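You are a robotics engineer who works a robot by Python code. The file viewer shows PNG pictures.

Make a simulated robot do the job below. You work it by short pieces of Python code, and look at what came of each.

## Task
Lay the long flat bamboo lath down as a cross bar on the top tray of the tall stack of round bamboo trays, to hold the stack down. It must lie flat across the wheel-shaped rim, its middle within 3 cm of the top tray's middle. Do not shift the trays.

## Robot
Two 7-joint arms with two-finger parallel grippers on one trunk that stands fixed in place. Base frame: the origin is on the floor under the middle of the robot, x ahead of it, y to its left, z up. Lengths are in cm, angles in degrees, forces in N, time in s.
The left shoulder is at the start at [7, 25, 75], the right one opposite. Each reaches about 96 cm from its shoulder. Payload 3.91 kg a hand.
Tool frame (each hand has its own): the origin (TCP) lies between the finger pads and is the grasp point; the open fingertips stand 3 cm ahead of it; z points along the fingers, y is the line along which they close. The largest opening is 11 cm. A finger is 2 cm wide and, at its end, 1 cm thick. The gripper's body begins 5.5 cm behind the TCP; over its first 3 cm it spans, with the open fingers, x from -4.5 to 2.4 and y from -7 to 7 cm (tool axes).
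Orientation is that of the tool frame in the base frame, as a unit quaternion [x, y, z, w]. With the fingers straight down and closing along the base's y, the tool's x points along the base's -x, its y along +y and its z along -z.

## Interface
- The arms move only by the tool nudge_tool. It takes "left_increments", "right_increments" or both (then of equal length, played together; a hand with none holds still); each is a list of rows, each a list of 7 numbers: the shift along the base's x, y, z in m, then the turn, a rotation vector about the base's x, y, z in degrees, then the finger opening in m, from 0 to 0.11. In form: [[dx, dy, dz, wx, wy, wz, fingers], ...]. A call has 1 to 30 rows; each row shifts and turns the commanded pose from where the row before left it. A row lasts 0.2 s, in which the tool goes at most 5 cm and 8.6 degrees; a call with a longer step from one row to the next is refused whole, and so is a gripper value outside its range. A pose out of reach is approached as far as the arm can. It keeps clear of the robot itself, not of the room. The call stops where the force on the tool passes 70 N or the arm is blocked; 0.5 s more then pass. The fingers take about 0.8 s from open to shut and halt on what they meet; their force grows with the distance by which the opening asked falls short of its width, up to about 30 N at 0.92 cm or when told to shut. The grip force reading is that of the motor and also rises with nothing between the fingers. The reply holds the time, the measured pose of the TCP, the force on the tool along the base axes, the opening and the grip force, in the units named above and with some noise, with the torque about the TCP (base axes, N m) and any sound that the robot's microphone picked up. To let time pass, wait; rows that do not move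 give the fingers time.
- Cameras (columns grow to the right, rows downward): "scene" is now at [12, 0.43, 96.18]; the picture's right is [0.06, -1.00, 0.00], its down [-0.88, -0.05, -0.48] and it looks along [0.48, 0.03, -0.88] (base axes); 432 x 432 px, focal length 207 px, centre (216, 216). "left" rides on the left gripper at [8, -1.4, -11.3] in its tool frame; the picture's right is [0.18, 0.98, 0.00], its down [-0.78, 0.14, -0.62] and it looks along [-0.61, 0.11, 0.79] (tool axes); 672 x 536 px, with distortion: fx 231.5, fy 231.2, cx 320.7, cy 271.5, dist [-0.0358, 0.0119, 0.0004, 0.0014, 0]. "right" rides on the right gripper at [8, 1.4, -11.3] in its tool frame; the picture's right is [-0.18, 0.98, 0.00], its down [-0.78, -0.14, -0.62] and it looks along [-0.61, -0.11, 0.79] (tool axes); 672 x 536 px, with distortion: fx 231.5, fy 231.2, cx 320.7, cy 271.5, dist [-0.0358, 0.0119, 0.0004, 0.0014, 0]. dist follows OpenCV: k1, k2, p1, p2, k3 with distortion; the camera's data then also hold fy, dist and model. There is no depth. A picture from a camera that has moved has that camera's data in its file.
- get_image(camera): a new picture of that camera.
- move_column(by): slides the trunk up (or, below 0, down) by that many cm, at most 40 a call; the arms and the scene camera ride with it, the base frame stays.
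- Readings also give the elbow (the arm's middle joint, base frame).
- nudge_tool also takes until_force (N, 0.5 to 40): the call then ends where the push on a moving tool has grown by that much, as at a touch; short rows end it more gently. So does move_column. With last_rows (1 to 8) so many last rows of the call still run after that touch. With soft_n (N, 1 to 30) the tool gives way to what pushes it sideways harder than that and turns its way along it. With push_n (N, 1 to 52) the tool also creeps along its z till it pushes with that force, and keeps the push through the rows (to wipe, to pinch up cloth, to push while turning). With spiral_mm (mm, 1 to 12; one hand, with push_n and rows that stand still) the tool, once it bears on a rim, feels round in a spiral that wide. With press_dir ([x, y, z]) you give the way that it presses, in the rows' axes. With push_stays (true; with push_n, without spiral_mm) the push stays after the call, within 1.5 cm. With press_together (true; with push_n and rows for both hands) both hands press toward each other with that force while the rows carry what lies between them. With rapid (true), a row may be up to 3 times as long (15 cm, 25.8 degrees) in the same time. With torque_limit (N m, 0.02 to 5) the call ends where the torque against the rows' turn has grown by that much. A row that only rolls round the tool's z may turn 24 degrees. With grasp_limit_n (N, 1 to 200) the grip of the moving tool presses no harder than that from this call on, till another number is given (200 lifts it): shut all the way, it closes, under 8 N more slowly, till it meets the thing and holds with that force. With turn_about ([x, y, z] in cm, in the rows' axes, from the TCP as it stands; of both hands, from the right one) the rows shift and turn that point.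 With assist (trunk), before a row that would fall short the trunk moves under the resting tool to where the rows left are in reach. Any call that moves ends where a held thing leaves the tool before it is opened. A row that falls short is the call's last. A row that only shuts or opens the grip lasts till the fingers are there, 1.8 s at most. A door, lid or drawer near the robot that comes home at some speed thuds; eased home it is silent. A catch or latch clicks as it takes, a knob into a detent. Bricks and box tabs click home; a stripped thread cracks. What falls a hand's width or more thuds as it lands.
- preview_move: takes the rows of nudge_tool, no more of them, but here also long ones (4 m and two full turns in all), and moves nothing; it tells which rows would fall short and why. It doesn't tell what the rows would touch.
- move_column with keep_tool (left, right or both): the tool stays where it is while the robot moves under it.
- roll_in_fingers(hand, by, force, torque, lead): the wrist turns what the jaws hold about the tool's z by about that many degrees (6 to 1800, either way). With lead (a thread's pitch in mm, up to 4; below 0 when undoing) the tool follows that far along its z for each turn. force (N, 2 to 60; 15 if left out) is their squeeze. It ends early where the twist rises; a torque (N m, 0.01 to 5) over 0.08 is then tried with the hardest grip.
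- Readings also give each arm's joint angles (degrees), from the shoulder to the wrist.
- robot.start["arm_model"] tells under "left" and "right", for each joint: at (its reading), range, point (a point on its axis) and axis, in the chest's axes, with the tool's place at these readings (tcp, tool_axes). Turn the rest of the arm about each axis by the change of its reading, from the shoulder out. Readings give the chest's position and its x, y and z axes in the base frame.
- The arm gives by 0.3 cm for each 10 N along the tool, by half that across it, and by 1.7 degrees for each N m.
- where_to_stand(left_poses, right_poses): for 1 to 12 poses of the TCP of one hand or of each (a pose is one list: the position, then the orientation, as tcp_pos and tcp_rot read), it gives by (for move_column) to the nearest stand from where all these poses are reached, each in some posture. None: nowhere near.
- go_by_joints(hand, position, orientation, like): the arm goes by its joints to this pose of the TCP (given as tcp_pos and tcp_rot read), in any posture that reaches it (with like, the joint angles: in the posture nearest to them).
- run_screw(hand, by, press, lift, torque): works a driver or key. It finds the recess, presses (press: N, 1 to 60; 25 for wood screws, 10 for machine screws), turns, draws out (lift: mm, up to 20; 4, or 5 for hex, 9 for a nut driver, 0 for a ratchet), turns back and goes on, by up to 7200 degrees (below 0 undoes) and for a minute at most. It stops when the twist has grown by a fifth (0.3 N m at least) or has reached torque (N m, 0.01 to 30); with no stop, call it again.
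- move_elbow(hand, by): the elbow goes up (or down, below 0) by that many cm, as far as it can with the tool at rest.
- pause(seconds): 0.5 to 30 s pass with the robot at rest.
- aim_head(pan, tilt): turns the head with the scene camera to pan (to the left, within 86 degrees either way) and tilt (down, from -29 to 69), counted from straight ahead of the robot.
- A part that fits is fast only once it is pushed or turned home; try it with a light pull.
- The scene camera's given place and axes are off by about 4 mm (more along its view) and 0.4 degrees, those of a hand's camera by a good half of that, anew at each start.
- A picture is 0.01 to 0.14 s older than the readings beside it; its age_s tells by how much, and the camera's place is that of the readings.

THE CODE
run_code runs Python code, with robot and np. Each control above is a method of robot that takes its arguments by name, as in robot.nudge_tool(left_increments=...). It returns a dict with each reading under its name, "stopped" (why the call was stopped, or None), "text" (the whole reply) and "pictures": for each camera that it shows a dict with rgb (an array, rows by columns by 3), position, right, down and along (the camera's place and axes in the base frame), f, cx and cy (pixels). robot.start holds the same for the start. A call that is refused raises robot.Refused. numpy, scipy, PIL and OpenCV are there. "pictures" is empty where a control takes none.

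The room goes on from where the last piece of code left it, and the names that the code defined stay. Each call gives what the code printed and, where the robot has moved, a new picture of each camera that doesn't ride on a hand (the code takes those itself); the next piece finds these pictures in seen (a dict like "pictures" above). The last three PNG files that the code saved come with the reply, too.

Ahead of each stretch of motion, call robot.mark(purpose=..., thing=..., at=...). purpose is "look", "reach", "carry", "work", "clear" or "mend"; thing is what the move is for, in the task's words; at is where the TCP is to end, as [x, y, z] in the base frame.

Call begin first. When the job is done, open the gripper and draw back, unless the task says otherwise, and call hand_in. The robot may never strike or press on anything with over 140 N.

Request:
begin()

```text
The code runs in /workdir/runs/start0.
time_s: 0.0
left_tcp_pos: [62.89, 29.1, 39.78]
left_tcp_rot: [0.0, 1.0, 0.0, 0.0]
left_contact_force: [0.0, 0.0, -0.7]
left_moment: [0.0, 0.0, 0.01]
left_grip_width: 11.01
left_grasp_force: 0.2
left_joint angles: [52.7, 41.6, -57.4, 88.4, 62.7, -94.3, 37.8]
left_elbow: [32.46, 50.17, 57.05]
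right_tcp_pos: [66.82, -18.27, 37.19]
right_tcp_rot: [0.0, 1.0, -0.001, 0.0]
right_contact_force: [0.0, 0.3, 0.0]
right_moment: [-0.03, 0.02, -0.02]
right_grip_width: 11.02
right_grasp_force: 0.1
right_joint angles: [66.4, 30.2, -79.5, 77.0, -109.6, 83.6, -133.9]
right_elbow: [39.54, -43.38, 61.06]
trunk travel left (down, up): [-18.5, 75.5]
chest position: [0.25, -0.01, 75.11]
chest axes: [[1.0, 0.0, -0.0043], [0.0, 1.0, -0.0004], [0.0043, 0.0004, 1.0]]
head pan, tilt: [3.5, 61.1]
at 0 s; pictures: scene
```

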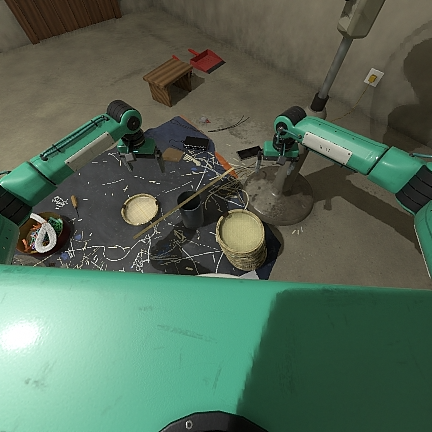

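```python
from PIL import Image
import cv2
print(robot.start.keys())
P={}
for c in ['scene','left','right']:
    r=robot.get_image(camera=c)
    p=r['pictures'][c]; P[c]=p
    print(c,{k:v for k,v in p.items() if k!='rgb'})
Image.fromarray(P['scene']['rgb']).crop((90,110,330,300)).resize((1440,1140),Image.BICUBIC).save('s.png')
Image.fromarray(P['left']['rgb']).resize((1344,1072),Image.BICUBIC).save('l.png')
Image.fromarray(P['right']['rgb']).resize((1344,1072),Image.BICUBIC).save('r.png')
print(robot.start['arm_model'])
```

```text
dict_keys(['stopped', 'text', 'time_s', 'left_tcp_pos', 'left_tcp_rot', 'left_contact_force', 'left_moment', 'left_grip_width', 'left_grasp_force', 'left_joint angles', 'left_elbow', 'right_tcp_pos', 'right_tcp_rot', 'right_contact_force', 'right_moment', 'right_grip_width', 'right_grasp_force', 'right_joint angles', 'right_elbow', 'trunk travel left (down, up)', 'chest position', 'chest axes', 'head pan, tilt', 'pictures', 'arm_model'])
scene {'position': array([12.  ,  0.43, 96.18]), 'right': array([ 6.070e-02, -9.982e-01,  1.000e-04]), 'down': array([-0.8756, -0.0533, -0.4802]), 'along': array([ 0.4793,  0.029 , -0.8772]), 'f': 206.7, 'cx': 216.0, 'cy': 216.0, 'age_s': 0.106}
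left {'position': array([54.85, 27.52, 51.  ]), 'right': array([-1.781e-01,  9.840e-01, -2.000e-04]), 'down': array([0.7774, 0.1408, 0.6131]), 'along': array([ 0.6033,  0.109 , -0.7901]), 'f': 231.5, 'cx': 320.7, 'cy': 271.5, 'fy': 231.2, 'dist': array([-0.0358,  0.0119,  0.0004,  0.0014,  0.    ]), 'model': 'radial', 'age_s': 0.117}
right {'position': array([ 58.95, -16.72,  48.37]), 'right': array([ 0.1774,  0.9841, -0.0012]), 'down': array([ 0.7763, -0.1392,  0.6148]), 'along': array([ 0.6049, -0.1099, -0.7886]), 'f': 231.5, 'cx': 320.7, 'cy': 271.5, 'fy': 231.2, 'dist': array([-0.0358,  0.0119,  0.0004,  0.0014,  0.    ]), 'model': 'radial', 'age_s': 0.127}
{'left': {'at': [52.7, 41.57, -57.37, 88.42, 62.68, -94.31, 37.83], 'range': [[-66.0, 170.0], [-23.0, 147.0], [-147.0, 147.0], [2.0, 144.0], [-164.0, 164.0], [-115.0, 115.0], [-172.0, 172.0]], 'point': [[6.68, 17.41, 0.07], [6.68, 24.97, 0.07], [13.84, 32.94, -5.34], [32.1, 50.26, -17.76], [42.57, 44.38, -17.71], [62.38, 28.99, -15.67], [62.42, 28.99, -21.17]], 'axis': [[0.0, -1.0, -0.0004], [0.6025, -0.0003, 0.7981], [-0.5971, -0.6636, 0.4505], [-0.2218, -0.4031, -0.8878], [-0.7871, 0.6115, -0.081], [-0.6132, -0.7899, -0.005], [-0.0076, -0.0004, 1.0]], 'slides': [False, False, False, False, False, False, False], 'tcp': [62.52, 29.0, -34.67], 'tool_axes': [[-1.0, -0.0001, -0.0076], [-0.0001, 1.0, 0.0004], [0.0076, 0.0004, -1.0]]}, 'right': {'at': [66.36, 30.16, -79.53, 77.04, -109.57, 83.63, -133.92], 'range': [[-66.0, 170.0], [-23.0, 147.0], [-147.0, 147.0], [2.0, 144.0], [-164.0, 164.0], [-115.0, 115.0], [-172.0, 172.0]], 'point': [[6.68, -17.47, 0.06], [6.68, -25.03, 0.05], [16.2, -31.06, -4.07], [39.47, -43.42, -13.74], [48.95, -36.3, -15.65], [66.32, -18.29, -18.3], [66.36, -18.29, -23.8]], 'axis': [[0.0, -1.0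, -0.0004], [-0.397, 0.0003, -0.9178], [0.7936, -0.5023, -0.3434], [0.3066, -0.1574, 0.9387], [0.6901, 0.716, -0.1054], [-0.7203, 0.6936, -0.0052], [0.0076, 0.0004, -1.0]], 'slides': [False, False, False, False, False, False, False], 'tcp': [66.46, -18.28, -37.3], 'tool_axes': [[-1.0, -0.0001, -0.0076], [-0.0001, 1.0, 0.0004], [0.0076, 0.0004, -1.0]]}}
at 0 s; pictures: s.png, l.png, r.png
```

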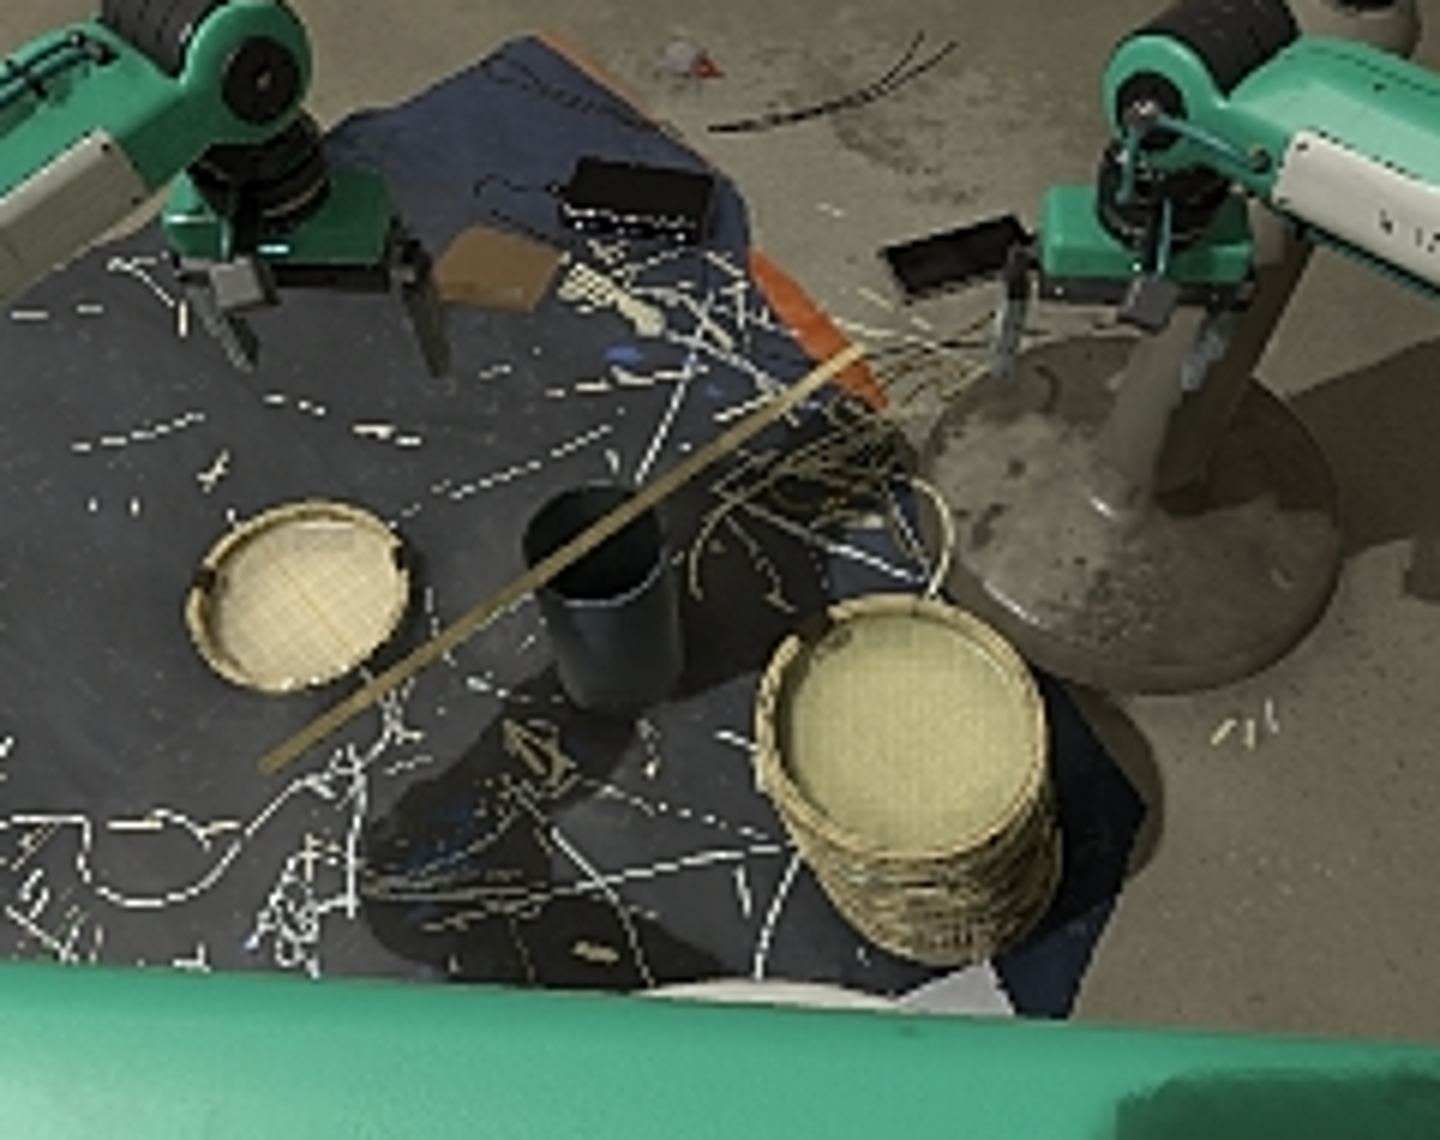

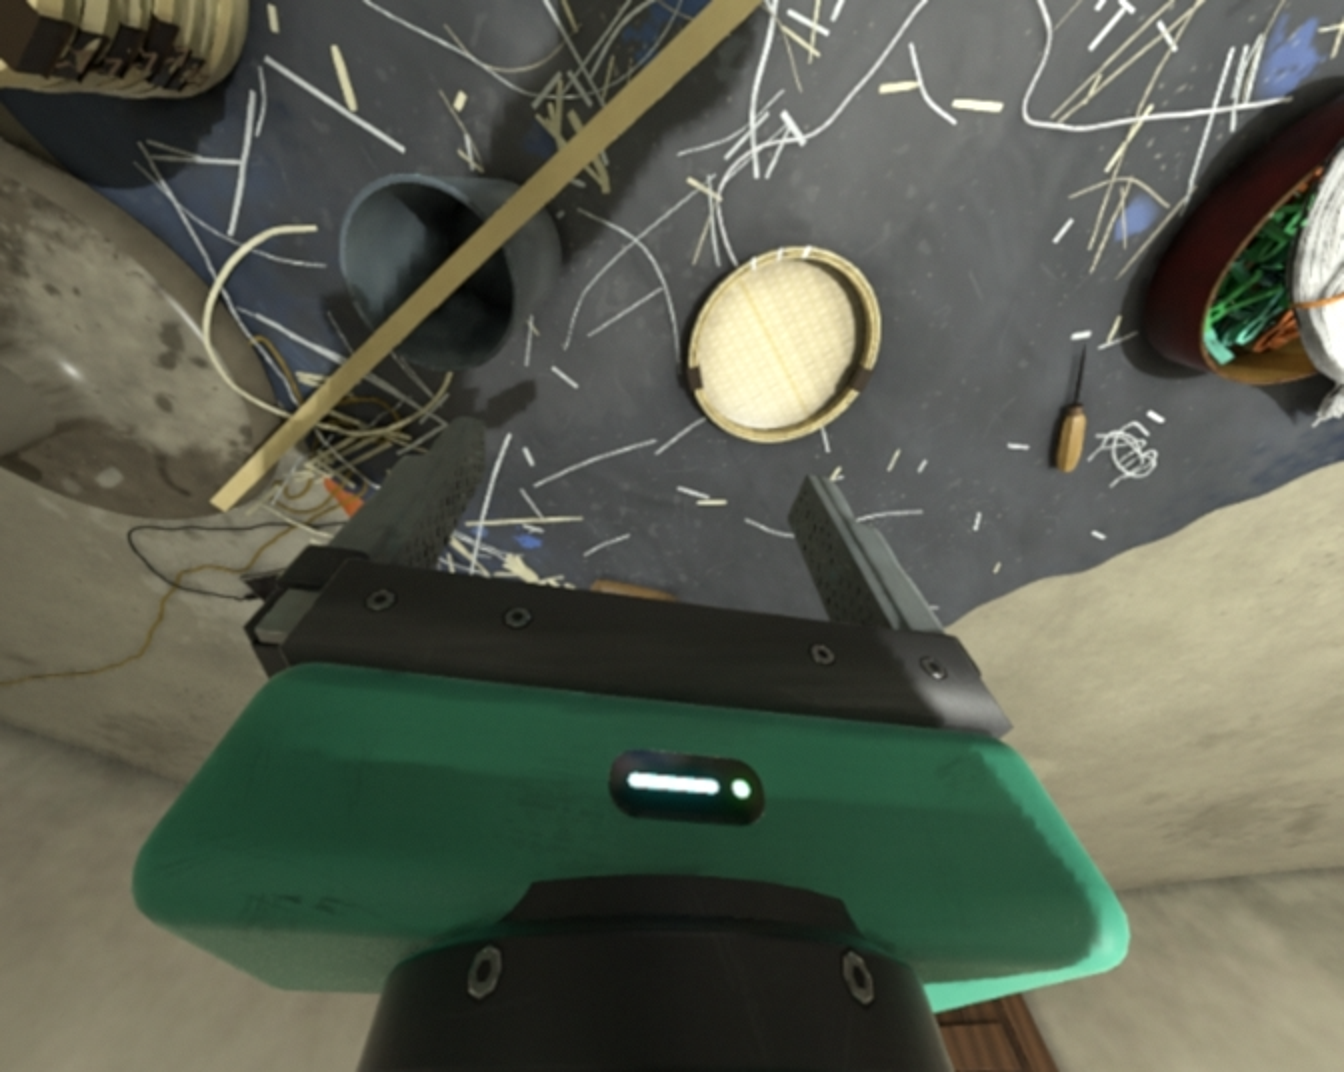

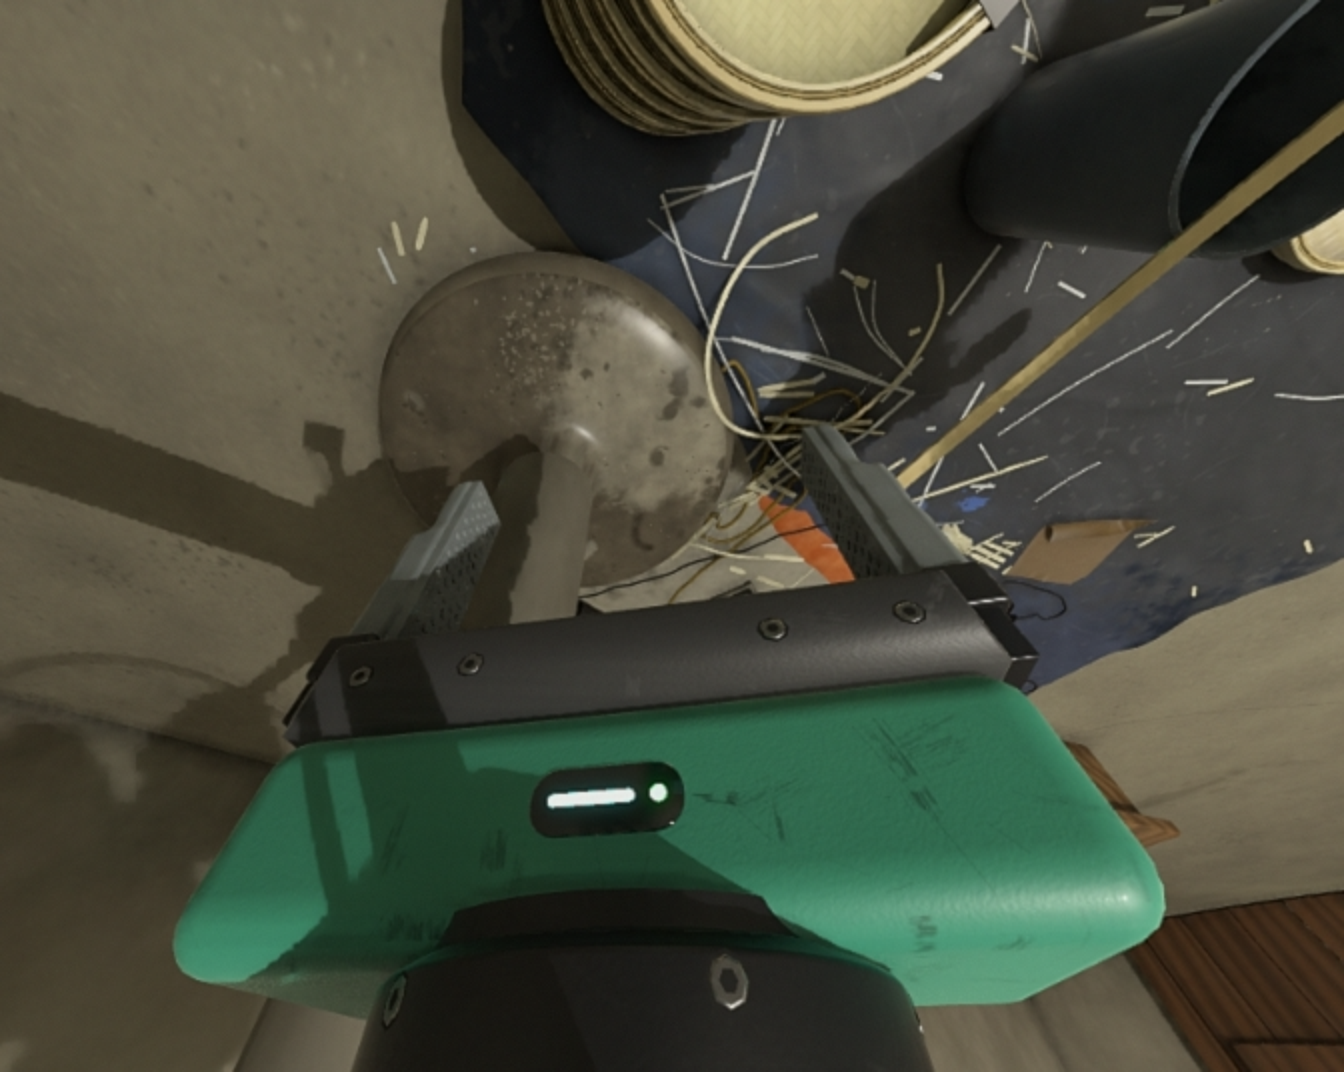

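```python
def ray(p,u,v):
    if 'dist' in p:
        K=np.array([[p['f'],0,p['cx']],[0,p['fy'],p['cy']],[0,0,1]])
        x,y=cv2.undistortPointsIter(np.array([[[u,v]]],float),K,np.array(p['dist']),None,None,(3,100,1e-9))[0,0]
    else:
        x,y=(u-p['cx'])/p['f'],(v-p['cy'])/p['f']
    d=x*p['right']+y*p['down']+p['along']
    return np.array(p['position'],float),d/np.linalg.norm(d)
def proj(p,X):
    X=np.atleast_2d(X)-p['position']
    z=X@p['along'];x=X@p['right']/z;y=X@p['down']/z
    if 'dist' in p:
        k1,k2,p1,p2,k3=p['dist'];r2=x*x+y*y;s=1+k1*r2+k2*r2*r2
        x,y=x*s+2*p1*x*y+p2*(r2+2*x*x),y*s+p1*(r2+2*y*y)+2*p2*x*y
    return np.c_[x*p['f']+p['cx'],y*p.get('fy',p['f'])+p['cy']]
def onz(p,u,v,z):
    o,d=ray(p,u,v);return o+d*(z-o[2])/d[2]
def tri(rs):
    A=sum(np.eye(3)-np.outer(d,d) for o,d in rs);b=sum((np.eye(3)-np.outer(d,d))@o for o,d in rs)
    X=np.linalg.solve(A,b);return X,[np.linalg.norm(np.cross(X-o,d)) for o,d in rs]
np.set_printoptions(precision=2,suppress=True)
S,L,R_=P['scene'],P['left'],P['right']
sz=lambda a,b:(90+a/6,110+b/6)
print(tri([ray(S,*sz(862,350)),ray(L,109,251.5)]))
for z in [20,22,24,26,28,30]:
    print(z,'S',onz(S,*sz(862,350),z),onz(S,*sz(265,770),z),'L',onz(L,109,251.5,z),onz(L,370,0,z),'R',onz(R_,452,240,z),onz(R_,671,60,z))
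def crop(p,box,s,name):
    Image.fromarray(p['rgb']).crop(box).resize(((box[2]-box[0])*s,(box[3]-box[1])*s),Image.BICUBIC).save(name)
crop(S,(200,195,280,280),14,'a.png')
crop(R_,(250,0,672,260),3,'b.png')
crop(L,(0,0,400,280),3,'c.png')
```

```text
(array([81.5 , -4.03, 18.74]), [np.float64(0.10875836765722019), np.float64(0.10875836765722693)])
20 S [80.22 -3.95 20.  ] [41.57 34.74 20.  ] L [80.59 -2.87 20.  ] [47.27 30.6  20.  ] R [78.41 -1.39 20.  ] [62.4  14.65 20.  ]
22 S [78.43 -3.83 22.  ] [40.79 33.84 22.  ] L [78.93 -0.91 22.  ] [47.76 30.4  22.  ] R [77.04 -2.47 22.  ] [62.16 12.44 22.  ]
24 S [76.64 -3.72 24.  ] [40.02 32.94 24.  ] L [77.27  1.05 24.  ] [48.25 30.21 24.  ] R [75.67 -3.55 24.  ] [61.91 10.22 24.  ]
26 S [74.85 -3.6  26.  ] [39.24 32.04 26.  ] L [75.61  3.01 26.  ] [48.74 30.01 26.  ] R [74.3  -4.63 26.  ] [61.67  8.01 26.  ]
28 S [73.06 -3.49 28.  ] [38.47 31.13 28.  ] L [73.95  4.97 28.  ] [49.23 29.81 28.  ] R [72.92 -5.71 28.  ] [61.43  5.8  28.  ]
30 S [71.27 -3.37 30.  ] [37.69 30.23 30.  ] L [72.29  6.94 30.  ] [49.71 29.61 30.  ] R [71.55 -6.79 30.  ] [61.18  3.59 30.  ]
at 0 s; pictures: a.png, b.png, c.png
```

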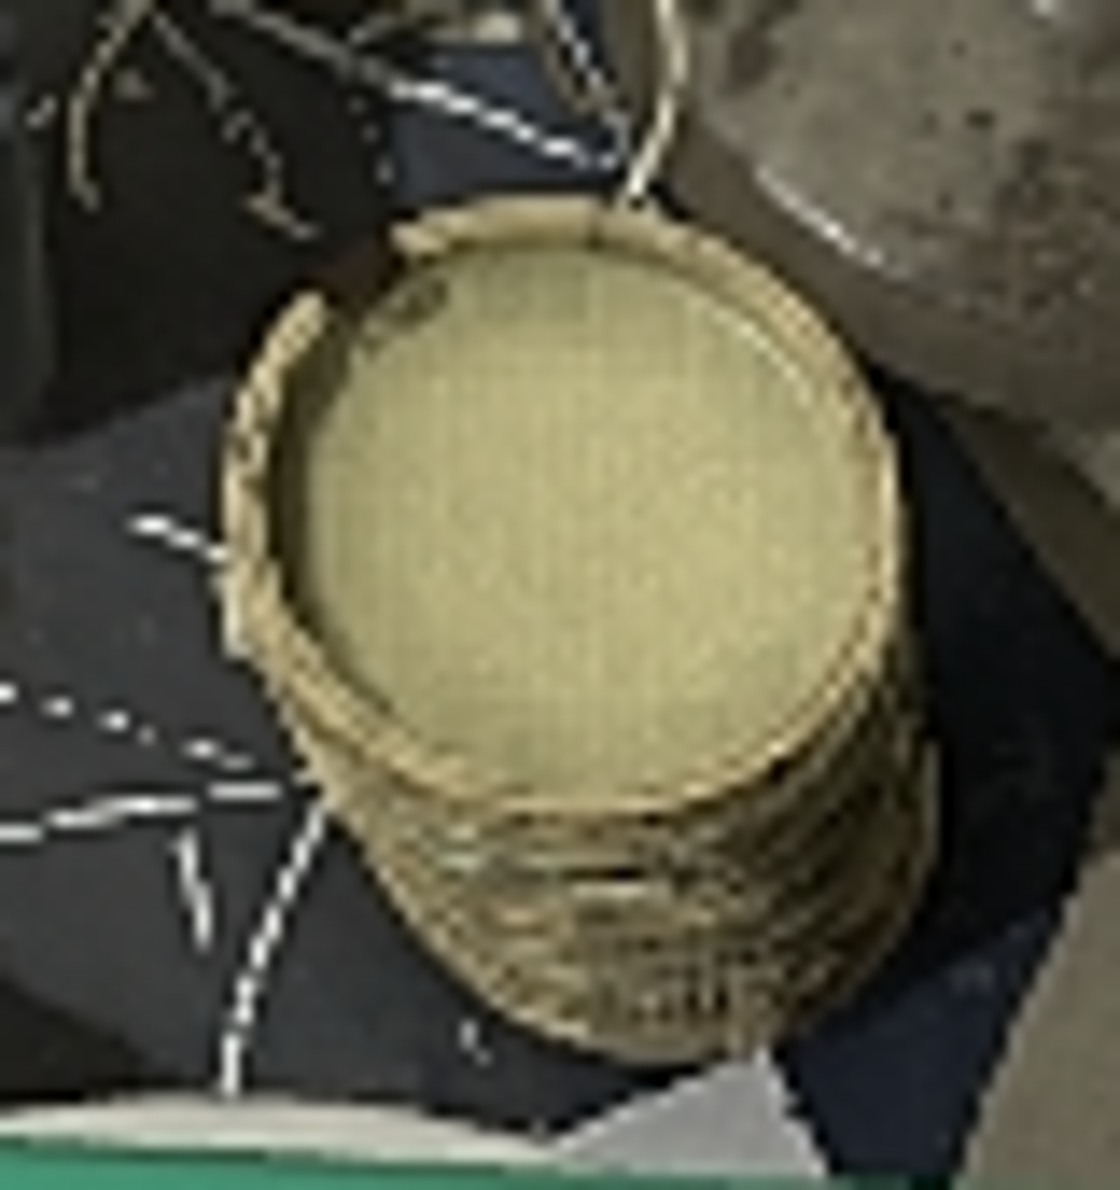

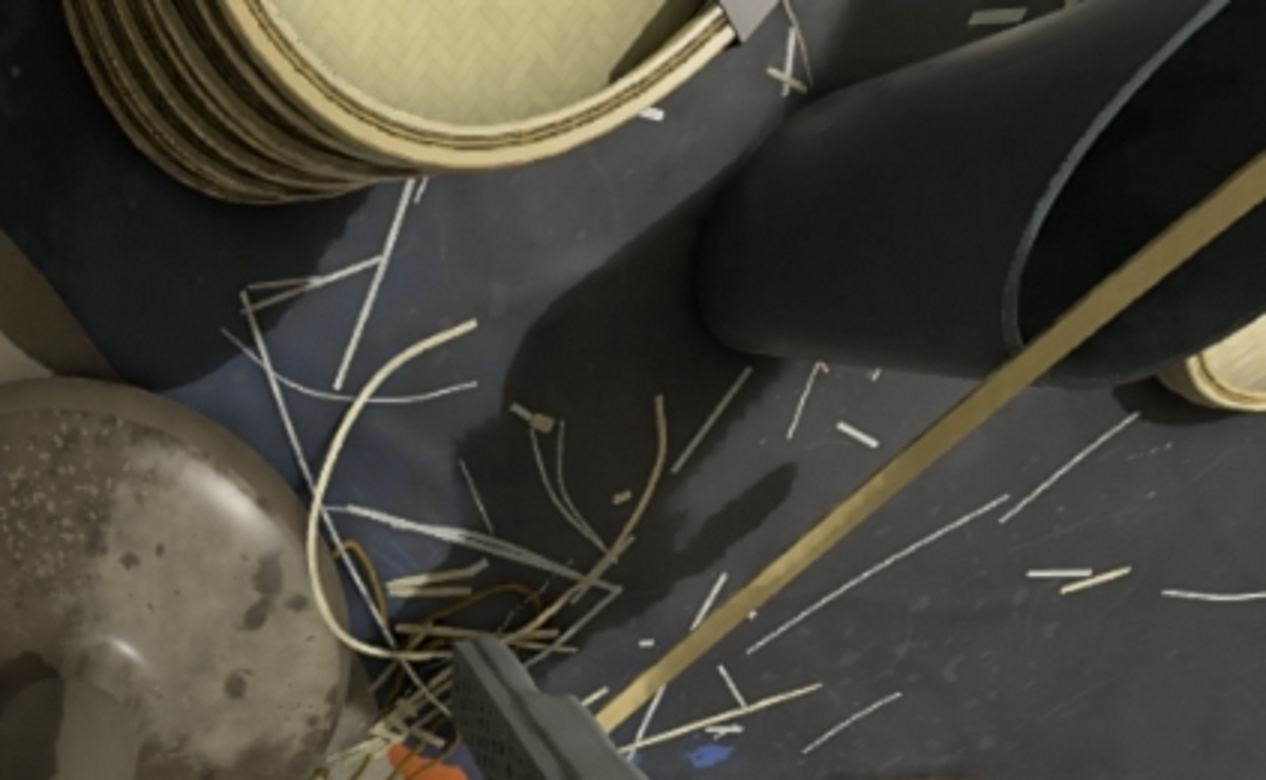

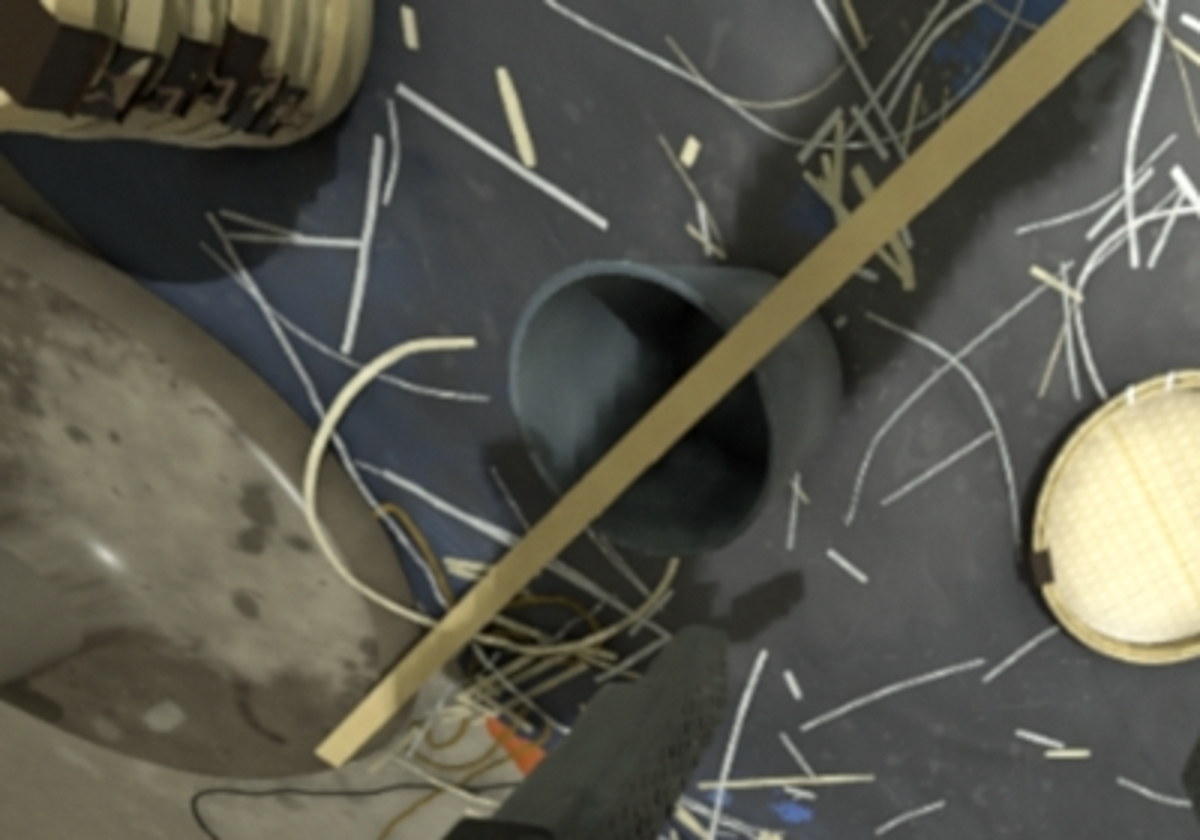

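```python
from scipy.optimize import least_squares
from scipy.ndimage import map_coordinates
za=lambda a,b:(200+a/14,195+b/14)
zb=lambda a,b:(250+a/3,b/3)
zc=lambda a,b:(a/3,b/3)
# tray top outer rim
Sp=[za(*q) for q in [(560,197),(460,205),(680,222),(780,285),(850,370),(895,470),(900,560),(870,665),(790,755),(700,805),(600,820),(480,805),(380,765),(290,690),(240,590),(225,480),(245,380),(290,305)]]
Rp=[zb(*q) for q in [(218,0),(250,55),(300,112),(360,148),(420,167),(490,169),(560,153),(630,118),(690,78),(735,42)]]
def circ(obs,x0):
    def res(x):
        return np.concatenate([[np.linalg.norm(onz(p,u,v,x[2])[:2]-x[:2])-x[3] for u,v in pts] for p,pts in obs])
    r=least_squares(res,x0);return r.x,r.fun
print(circ([(S,Sp),(R_,Rp)],[45,-8,22,9]))
Sp2=[sz(*q) for q in [(595,484),(550,497),(524,535),(535,580),(590,604),(640,590),(667,550),(655,503)]]
Lp2=[zc(*q) for q in [(610,260),(550,283),(515,340),(512,400),(535,465),(620,545),(690,555),(750,520),(775,440),(765,385),(690,290)]]
Rp2=[zb(*q) for q in [(1210,0),(1130,80),(1060,170),(1012,260),(1003,320),(1040,382),(1100,388),(1200,350)]]
print(circ([(S,Sp2),(L,Lp2),(R_,Rp2)],[60,15,19,5]))
for z in [18,18.5,19,19.5]:
    a,b=onz(S,*sz(862,350),z),onz(S,*sz(265,770),z)
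    d=(b-a)/np.linalg.norm(b-a); n=np.array([-d[1],d[0],0])
    print(z,a,b,(a+b)/2,np.linalg.norm(b-a),d)
    for nm,p,pts in [('L',L,[zc(315,752),zc(337,768),zc(1065,0),zc(1145,0),zc(700,358),zc(752,370)]),('R',R_,[zb(598,712),zb(610,733),zb(1266,150),zb(1266,198)])]:
        print(nm,[np.array([(onz(p,*q,z)-a)@d,(onz(p,*q,z)-a)@n]) for q in pts])
```

```text
(array([47.79, -7.12, 19.85,  9.89]), array([ 0.03,  0.04,  0.06, -0.08, -0.19, -0.04,  0.01,  0.13,  0.1 ,
        0.15,  0.01, -0.06,  0.01,  0.06, -0.15, -0.22, -0.13, -0.03,
       -0.14, -0.05,  0.01, -0.04, -0.03, -0.02,  0.03,  0.06,  0.18,
        0.3 ]))
(array([61.88, 15.37, 18.58,  5.45]), array([-0.4 , -0.09, -0.02,  0.09,  0.13,  0.14, -0.07, -0.09,  0.19,
        0.06, -0.02, -0.02, -0.05, -0.1 , -0.2 , -0.24, -0.11,  0.01,
        0.07, -0.26, -0.25, -0.17,  0.07,  0.17,  0.36,  0.44,  0.35]))
18 [82.02 -4.06 18.  ] [42.35 35.64 18.  ] [62.18 15.79 18.  ] 56.12081590109679 [-0.71  0.71  0.  ]
L [array([-1.12,  0.87]), array([-1.19, -0.44]), array([48.39,  1.1 ]), array([50.48, -0.35]), array([31.53,  1.06]), array([32.96, -0.46])]
R [array([ 4.29, -0.35]), array([ 3.88, -1.9 ]), array([28.69, -0.2 ]), array([28.44, -1.75])]
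18.5 [81.57 -4.03 18.5 ] [42.15 35.41 18.5 ] [61.86 15.69 18.5 ] 55.761895359391126 [-0.71  0.71  0.  ]
L [array([-0.81,  0.51]), array([-0.88, -0.77]), array([47.95,  0.74]), array([50.01, -0.69]), array([31.35,  0.7 ]), array([32.75, -0.8 ])]
R [array([ 4.  , -0.22]), array([ 3.6 , -1.75]), array([28.  , -0.08]), array([27.76, -1.6 ])]
19 [81.12 -4.   19.  ] [41.96 35.19 19.  ] [61.54 15.59 19.  ] 55.402974817685475 [-0.71  0.71  0.  ]
L [array([-0.5 ,  0.15]), array([-0.57, -1.11]), array([47.51,  0.38]), array([49.54, -1.03]), array([31.16,  0.34]), array([32.54, -1.14])]
R [array([ 3.71, -0.1 ]), array([ 3.32, -1.6 ]), array([27.31,  0.04]), array([27.07, -1.45])]
19.5 [80.67 -3.97 19.5 ] [41.77 34.96 19.5 ] [61.22 15.49 19.5 ] 55.04405427597981 [-0.71  0.71  0.  ]
L [array([-0.19, -0.2 ]), array([-0.26, -1.45]), array([47.07,  0.02]), array([49.06, -1.37]), array([30.98, -0.02]), array([32.34, -1.47])]
R [array([3.43, 0.03]), array([ 3.04, -1.45]), array([26.62,  0.16]), array([26.39, -1.3 ])]
at 0 s; pictures: none, as the robot has not moved
```

```python
from scipy.spatial.transform import Rotation as Rot
ims=[robot.get_image(camera='scene')['pictures']['scene']['rgb'].astype(float) for i in range(8)]
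Sa=dict(S);Sa['rgb']=np.mean(ims,0).astype(np.uint8)
from PIL import ImageDraw
box=(130,150,330,300);s=7
im=Image.fromarray(Sa['rgb']).crop(box).resize((200*s,150*s),Image.LANCZOS);dr=ImageDraw.Draw(im)
C=np.array([47.8,-7.1,20.])
for ang,col in [(135,'red'),(120,'cyan')]:
    d=np.array([np.cos(np.radians(ang)),np.sin(np.radians(ang)),0])
    q=(proj(S,np.array([C-28*d,C+28*d]))-box[:2])*s
    dr.line([tuple(q[0]),tuple(q[1])],fill=col)
im.save('a.png')
for q in [za(350,270),za(245,430),za(235,630)]:
    X=onz(S,*q,19.9)-C;print(X,np.degrees(np.arctan2(X[1],X[0])))
print('pole',tri([ray(S,*sz(1120,500)),ray(R_,283,228)]))
print(robot.preview_move(left_increments=[[-.009,-.134,-.125,0,0,-45,.045],[0,0,-.062,0,0,0,.045],[0,0,.05,0,0,0,.014],[-.142,-.228,0,0,0,-15,.014],[0,0,-.04,0,0,0,.014]])['text'])
```

```text
[ 6.93  6.31 -0.1 ] 42.2776342363403
[ 1.38  9.16 -0.1 ] 81.41887216261513
[-4.91  9.08 -0.1 ] 118.3658750562366
pole (array([ 83.33, -30.6 ,  -2.97]), [np.float64(0.007511120653810818), np.float64(0.007511120653825336)])
every row is in reach
at 0 s; pictures: scene, a.png
```

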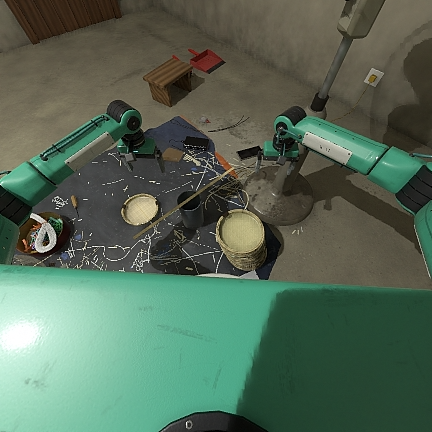

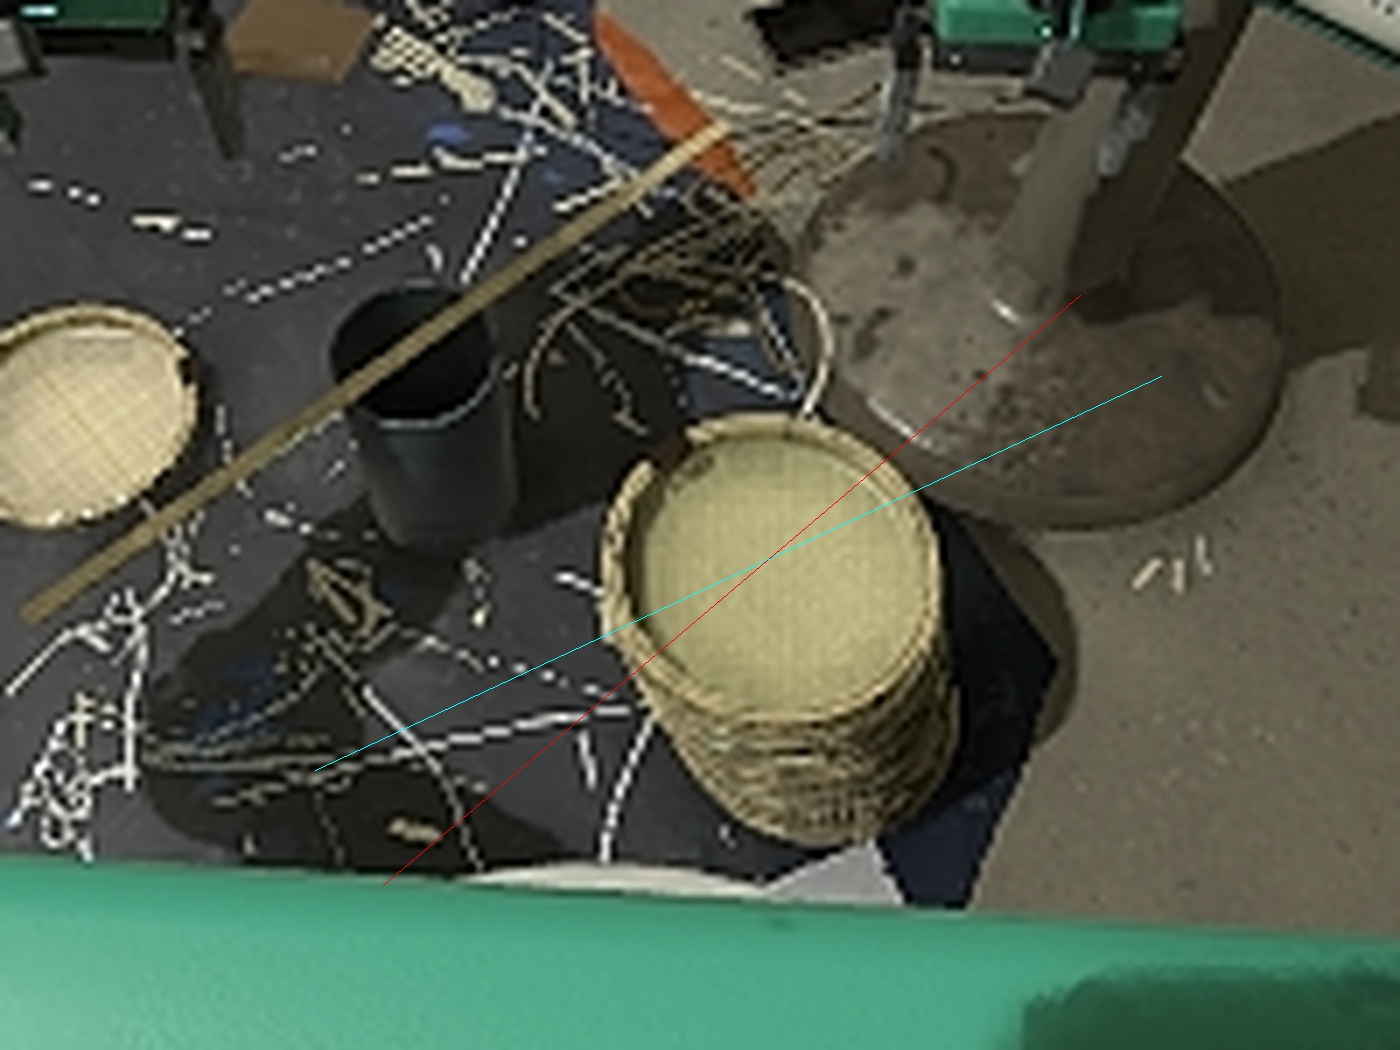

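```python
def rows(dp,yaw,n,g0,g1=None):
    g1=g0 if g1 is None else g1
    t=np.linspace(0,1,n+1);s=t*t*(3-2*t)
    return [[*(np.array(dp)/100*(s[i+1]-s[i])).tolist(),0,0,float(yaw*(s[i+1]-s[i])),float(g0+(g1-g0)*t[i+1])] for i in range(n)]
def show(r):
    print({k:v for k,v in r.items() if k.startswith('left') or k in('stopped','time_s','chest position')})
    print(r['text'][-200:])
T=np.array([62.0,15.7,28.0])
robot.mark(purpose='reach',thing='long flat bamboo lath',at=T.tolist())
r=robot.nudge_tool(left_increments=rows(T-np.array(robot.start['left_tcp_pos']),-45,10,.11,.045));show(r)
L1=robot.get_image(camera='left')['pictures']['left']
crop(L1,(0,0,672,536),2,'l.png')
```

```text
{'stopped': None, 'time_s': 3.0, 'left_tcp_pos': [61.93, 15.56, 28.09], 'left_tcp_rot': [0.381, 0.925, -0.002, 0.0], 'left_contact_force': [0.3, -1.0, 0.7], 'left_moment': [0.0, -0.02, 0.03], 'left_grip_width': 4.47, 'left_grasp_force': 0.1, 'left_joint angles': [50.7, 26.9, -69.4, 78.7, 56.2, -83.7, 2.3], 'left_elbow': [35.68, 41.32, 52.29], "left joints allow a turn about the tool's z of": [180.0, -210.0], 'chest position': [0.26, -0.05, 75.11]}
80.0, -210.0]
trunk travel left (down, up): [-18.5, 75.5]
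chest position: [0.26, -0.05, 75.11]
chest axes: [[1.0, 0.0, -0.0044], [0.0, 1.0, 0.0001], [0.0044, -0.0001, 1.0]]
head pan, tilt: [3.5, 61.1]
at 3 s; pictures: scene, l.png
```

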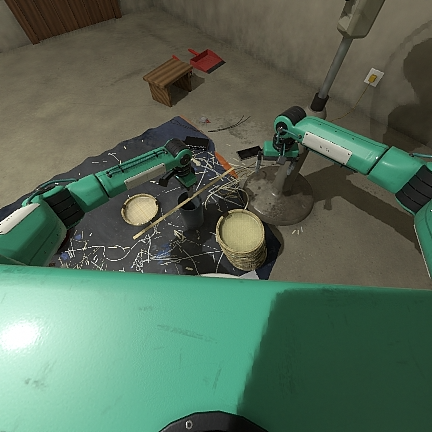

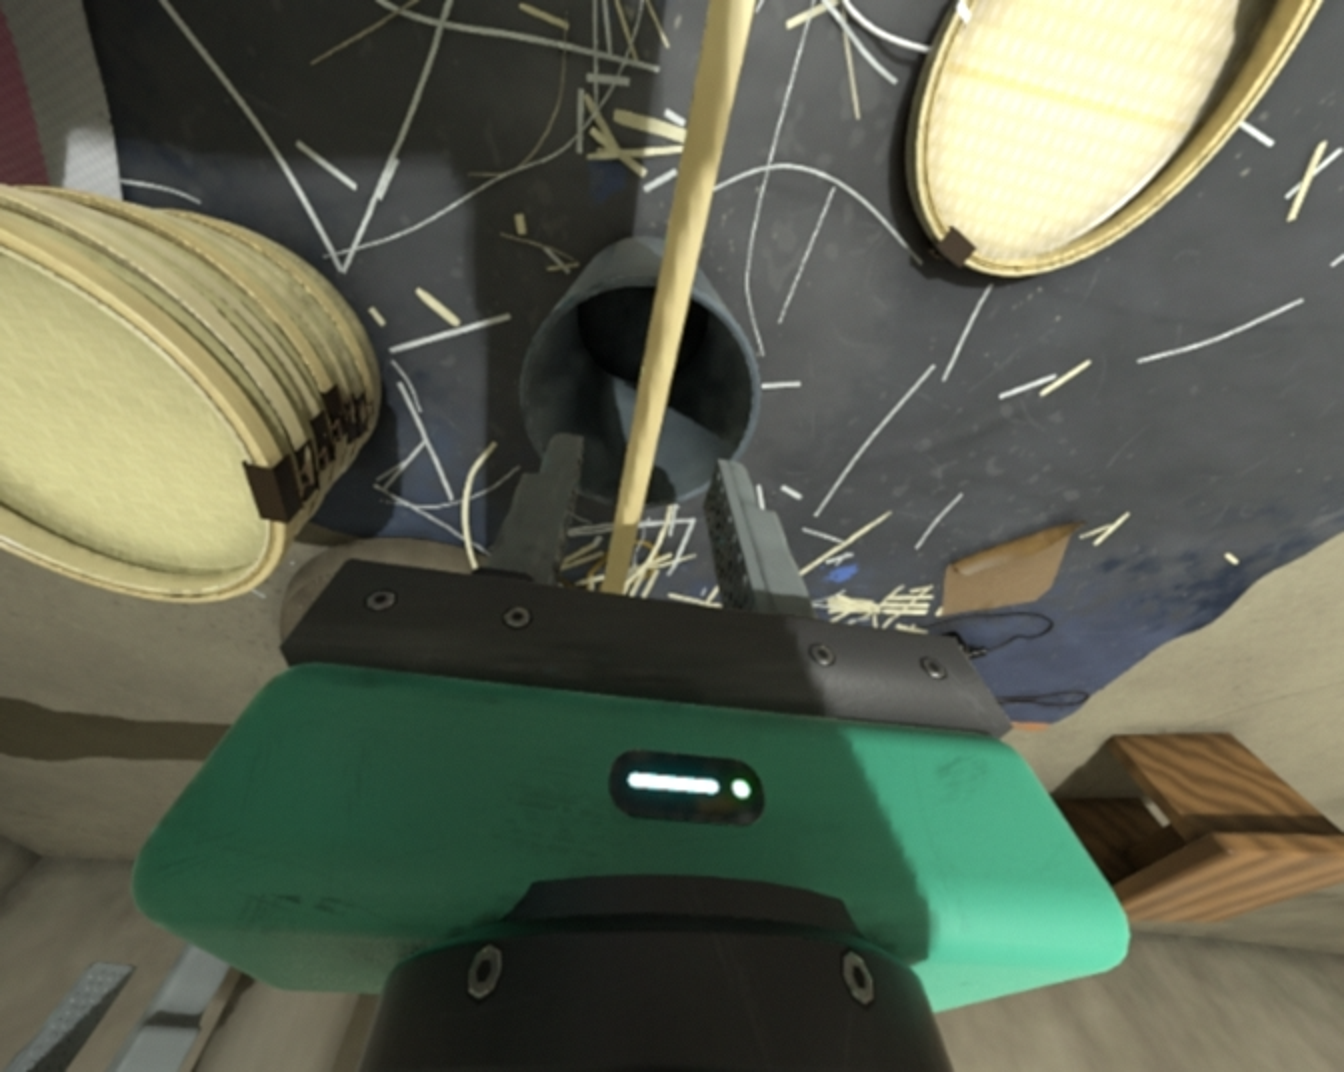

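```python
def avg(cam,n=6):
    ps=[robot.get_image(camera=cam)['pictures'][cam] for i in range(n)]
    p=dict(ps[0]);p['rgb']=np.mean([q['rgb'] for q in ps],0).astype(np.uint8)
    for k in ['position','right','down','along']:p[k]=np.mean([q[k] for q in ps],0)
    return p
L1=avg('left');R1=avg('right')
M=np.array([62.,15.7,0]);d=np.array([-1,1,0])/2**.5;n=np.array([1,1,0])/2**.5
def edges(p,M,d,z,s,w=1.8):
    n=np.array([d[1],-d[0],0])
    t=np.linspace(-w,w,145)
    prof=0
    for ds in np.linspace(-.7,.7,7):
        X=M+d*(s+ds)+t[:,None]*n;X[:,2]=z
        q=proj(p,X)-.5
        prof=prof+map_coordinates(p['rgb'][...,0].astype(float),[q[:,1],q[:,0]],order=1)/7
    top=np.percentile(prof,88);c=int(np.median(np.where(prof>=top*.95)[0]))
    lo=(top+prof[:15].mean())/2;hi=(top+prof[-15:].mean())/2
    a=c
    while a>0 and prof[a]>lo:a-=1
    b=c
    while b<144 and prof[b]>hi:b+=1
    return np.array([t[a],t[b]])
for z in [18.5,19.0]:
    print('z',z)
    for nm,p,ss in [('L1',L1,[-10,-3,0,3,8,12]),('L0',L,[-22,-10,-3,0,3,8,20]),('R',R1,[-20,-10,-3,-1]),('S',Sa,[-20,-10,-3,0,3,8,25])]:
        print(nm,[(s,edges(p,M,d,z,s)) for s in ss])
crop(L1,(0,80,210,320),5,'a.png');crop(L1,(230,100,420,320),5,'b.png');crop(R1,(300,0,520,90),6,'c.png')
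```

```text
z 18.5
L1 [(-10, array([-0.57,  1.43])), (-3, array([-0.52,  0.8 ])), (0, array([-0.47,  0.82])), (3, array([-0.55,  0.82])), (8, array([0. , 0.8])), (12, array([-0.07,  0.8 ]))]
L0 [(-22, array([-0.65,  0.57])), (-10, array([-0.68,  0.7 ])), (-3, array([-0.68,  0.68])), (0, array([-0.7,  0.7])), (3, array([-0.73,  0.7 ])), (8, array([-0.75,  0.65])), (20, array([-0.77,  0.63]))]
R [(-20, array([0.22, 1.53])), (-10, array([0.25, 1.48])), (-3, array([0.15, 1.48])), (-1, array([0.15, 1.48]))]
S [(-20, array([-0.77,  0.78])), (-10, array([-0.52,  0.6 ])), (-3, array([-0.6 ,  0.78])), (0, array([-0.62,  0.8 ])), (3, array([-0.65,  0.8 ])), (8, array([-1.12,  0.65])), (25, array([-0.5,  0.7]))]
z 19.0
L1 [(-10, array([-0.57,  1.65])), (-3, array([-0.55,  0.75])), (0, array([-0.5 ,  0.78])), (3, array([-0.57,  0.78])), (8, array([-0.05,  0.75])), (12, array([-0.15,  0.75]))]
L0 [(-22, array([-0.6,  0.7])), (-10, array([-0.68,  0.73])), (-3, array([-0.6 ,  0.73])), (0, array([-0.62,  0.75])), (3, array([-0.68,  0.75])), (8, array([-0.7,  0.7])), (20, array([-0.65,  0.68]))]
R [(-20, array([-0.18,  1.13])), (-10, array([-0.15,  1.07])), (-3, array([-0.27,  1.07])), (-1, array([-0.3 ,  1.05]))]
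S [(-20, array([-0.95,  0.57])), (-10, array([-0.82,  0.07])), (-3, array([-0.9,  0.5])), (0, array([-0.9,  0.5])), (3, array([-0.95,  0.5 ])), (8, array([-1.43,  0.38])), (25, array([-0.77,  0.4 ]))]
at 3 s; pictures: a.png, b.png, c.png
```

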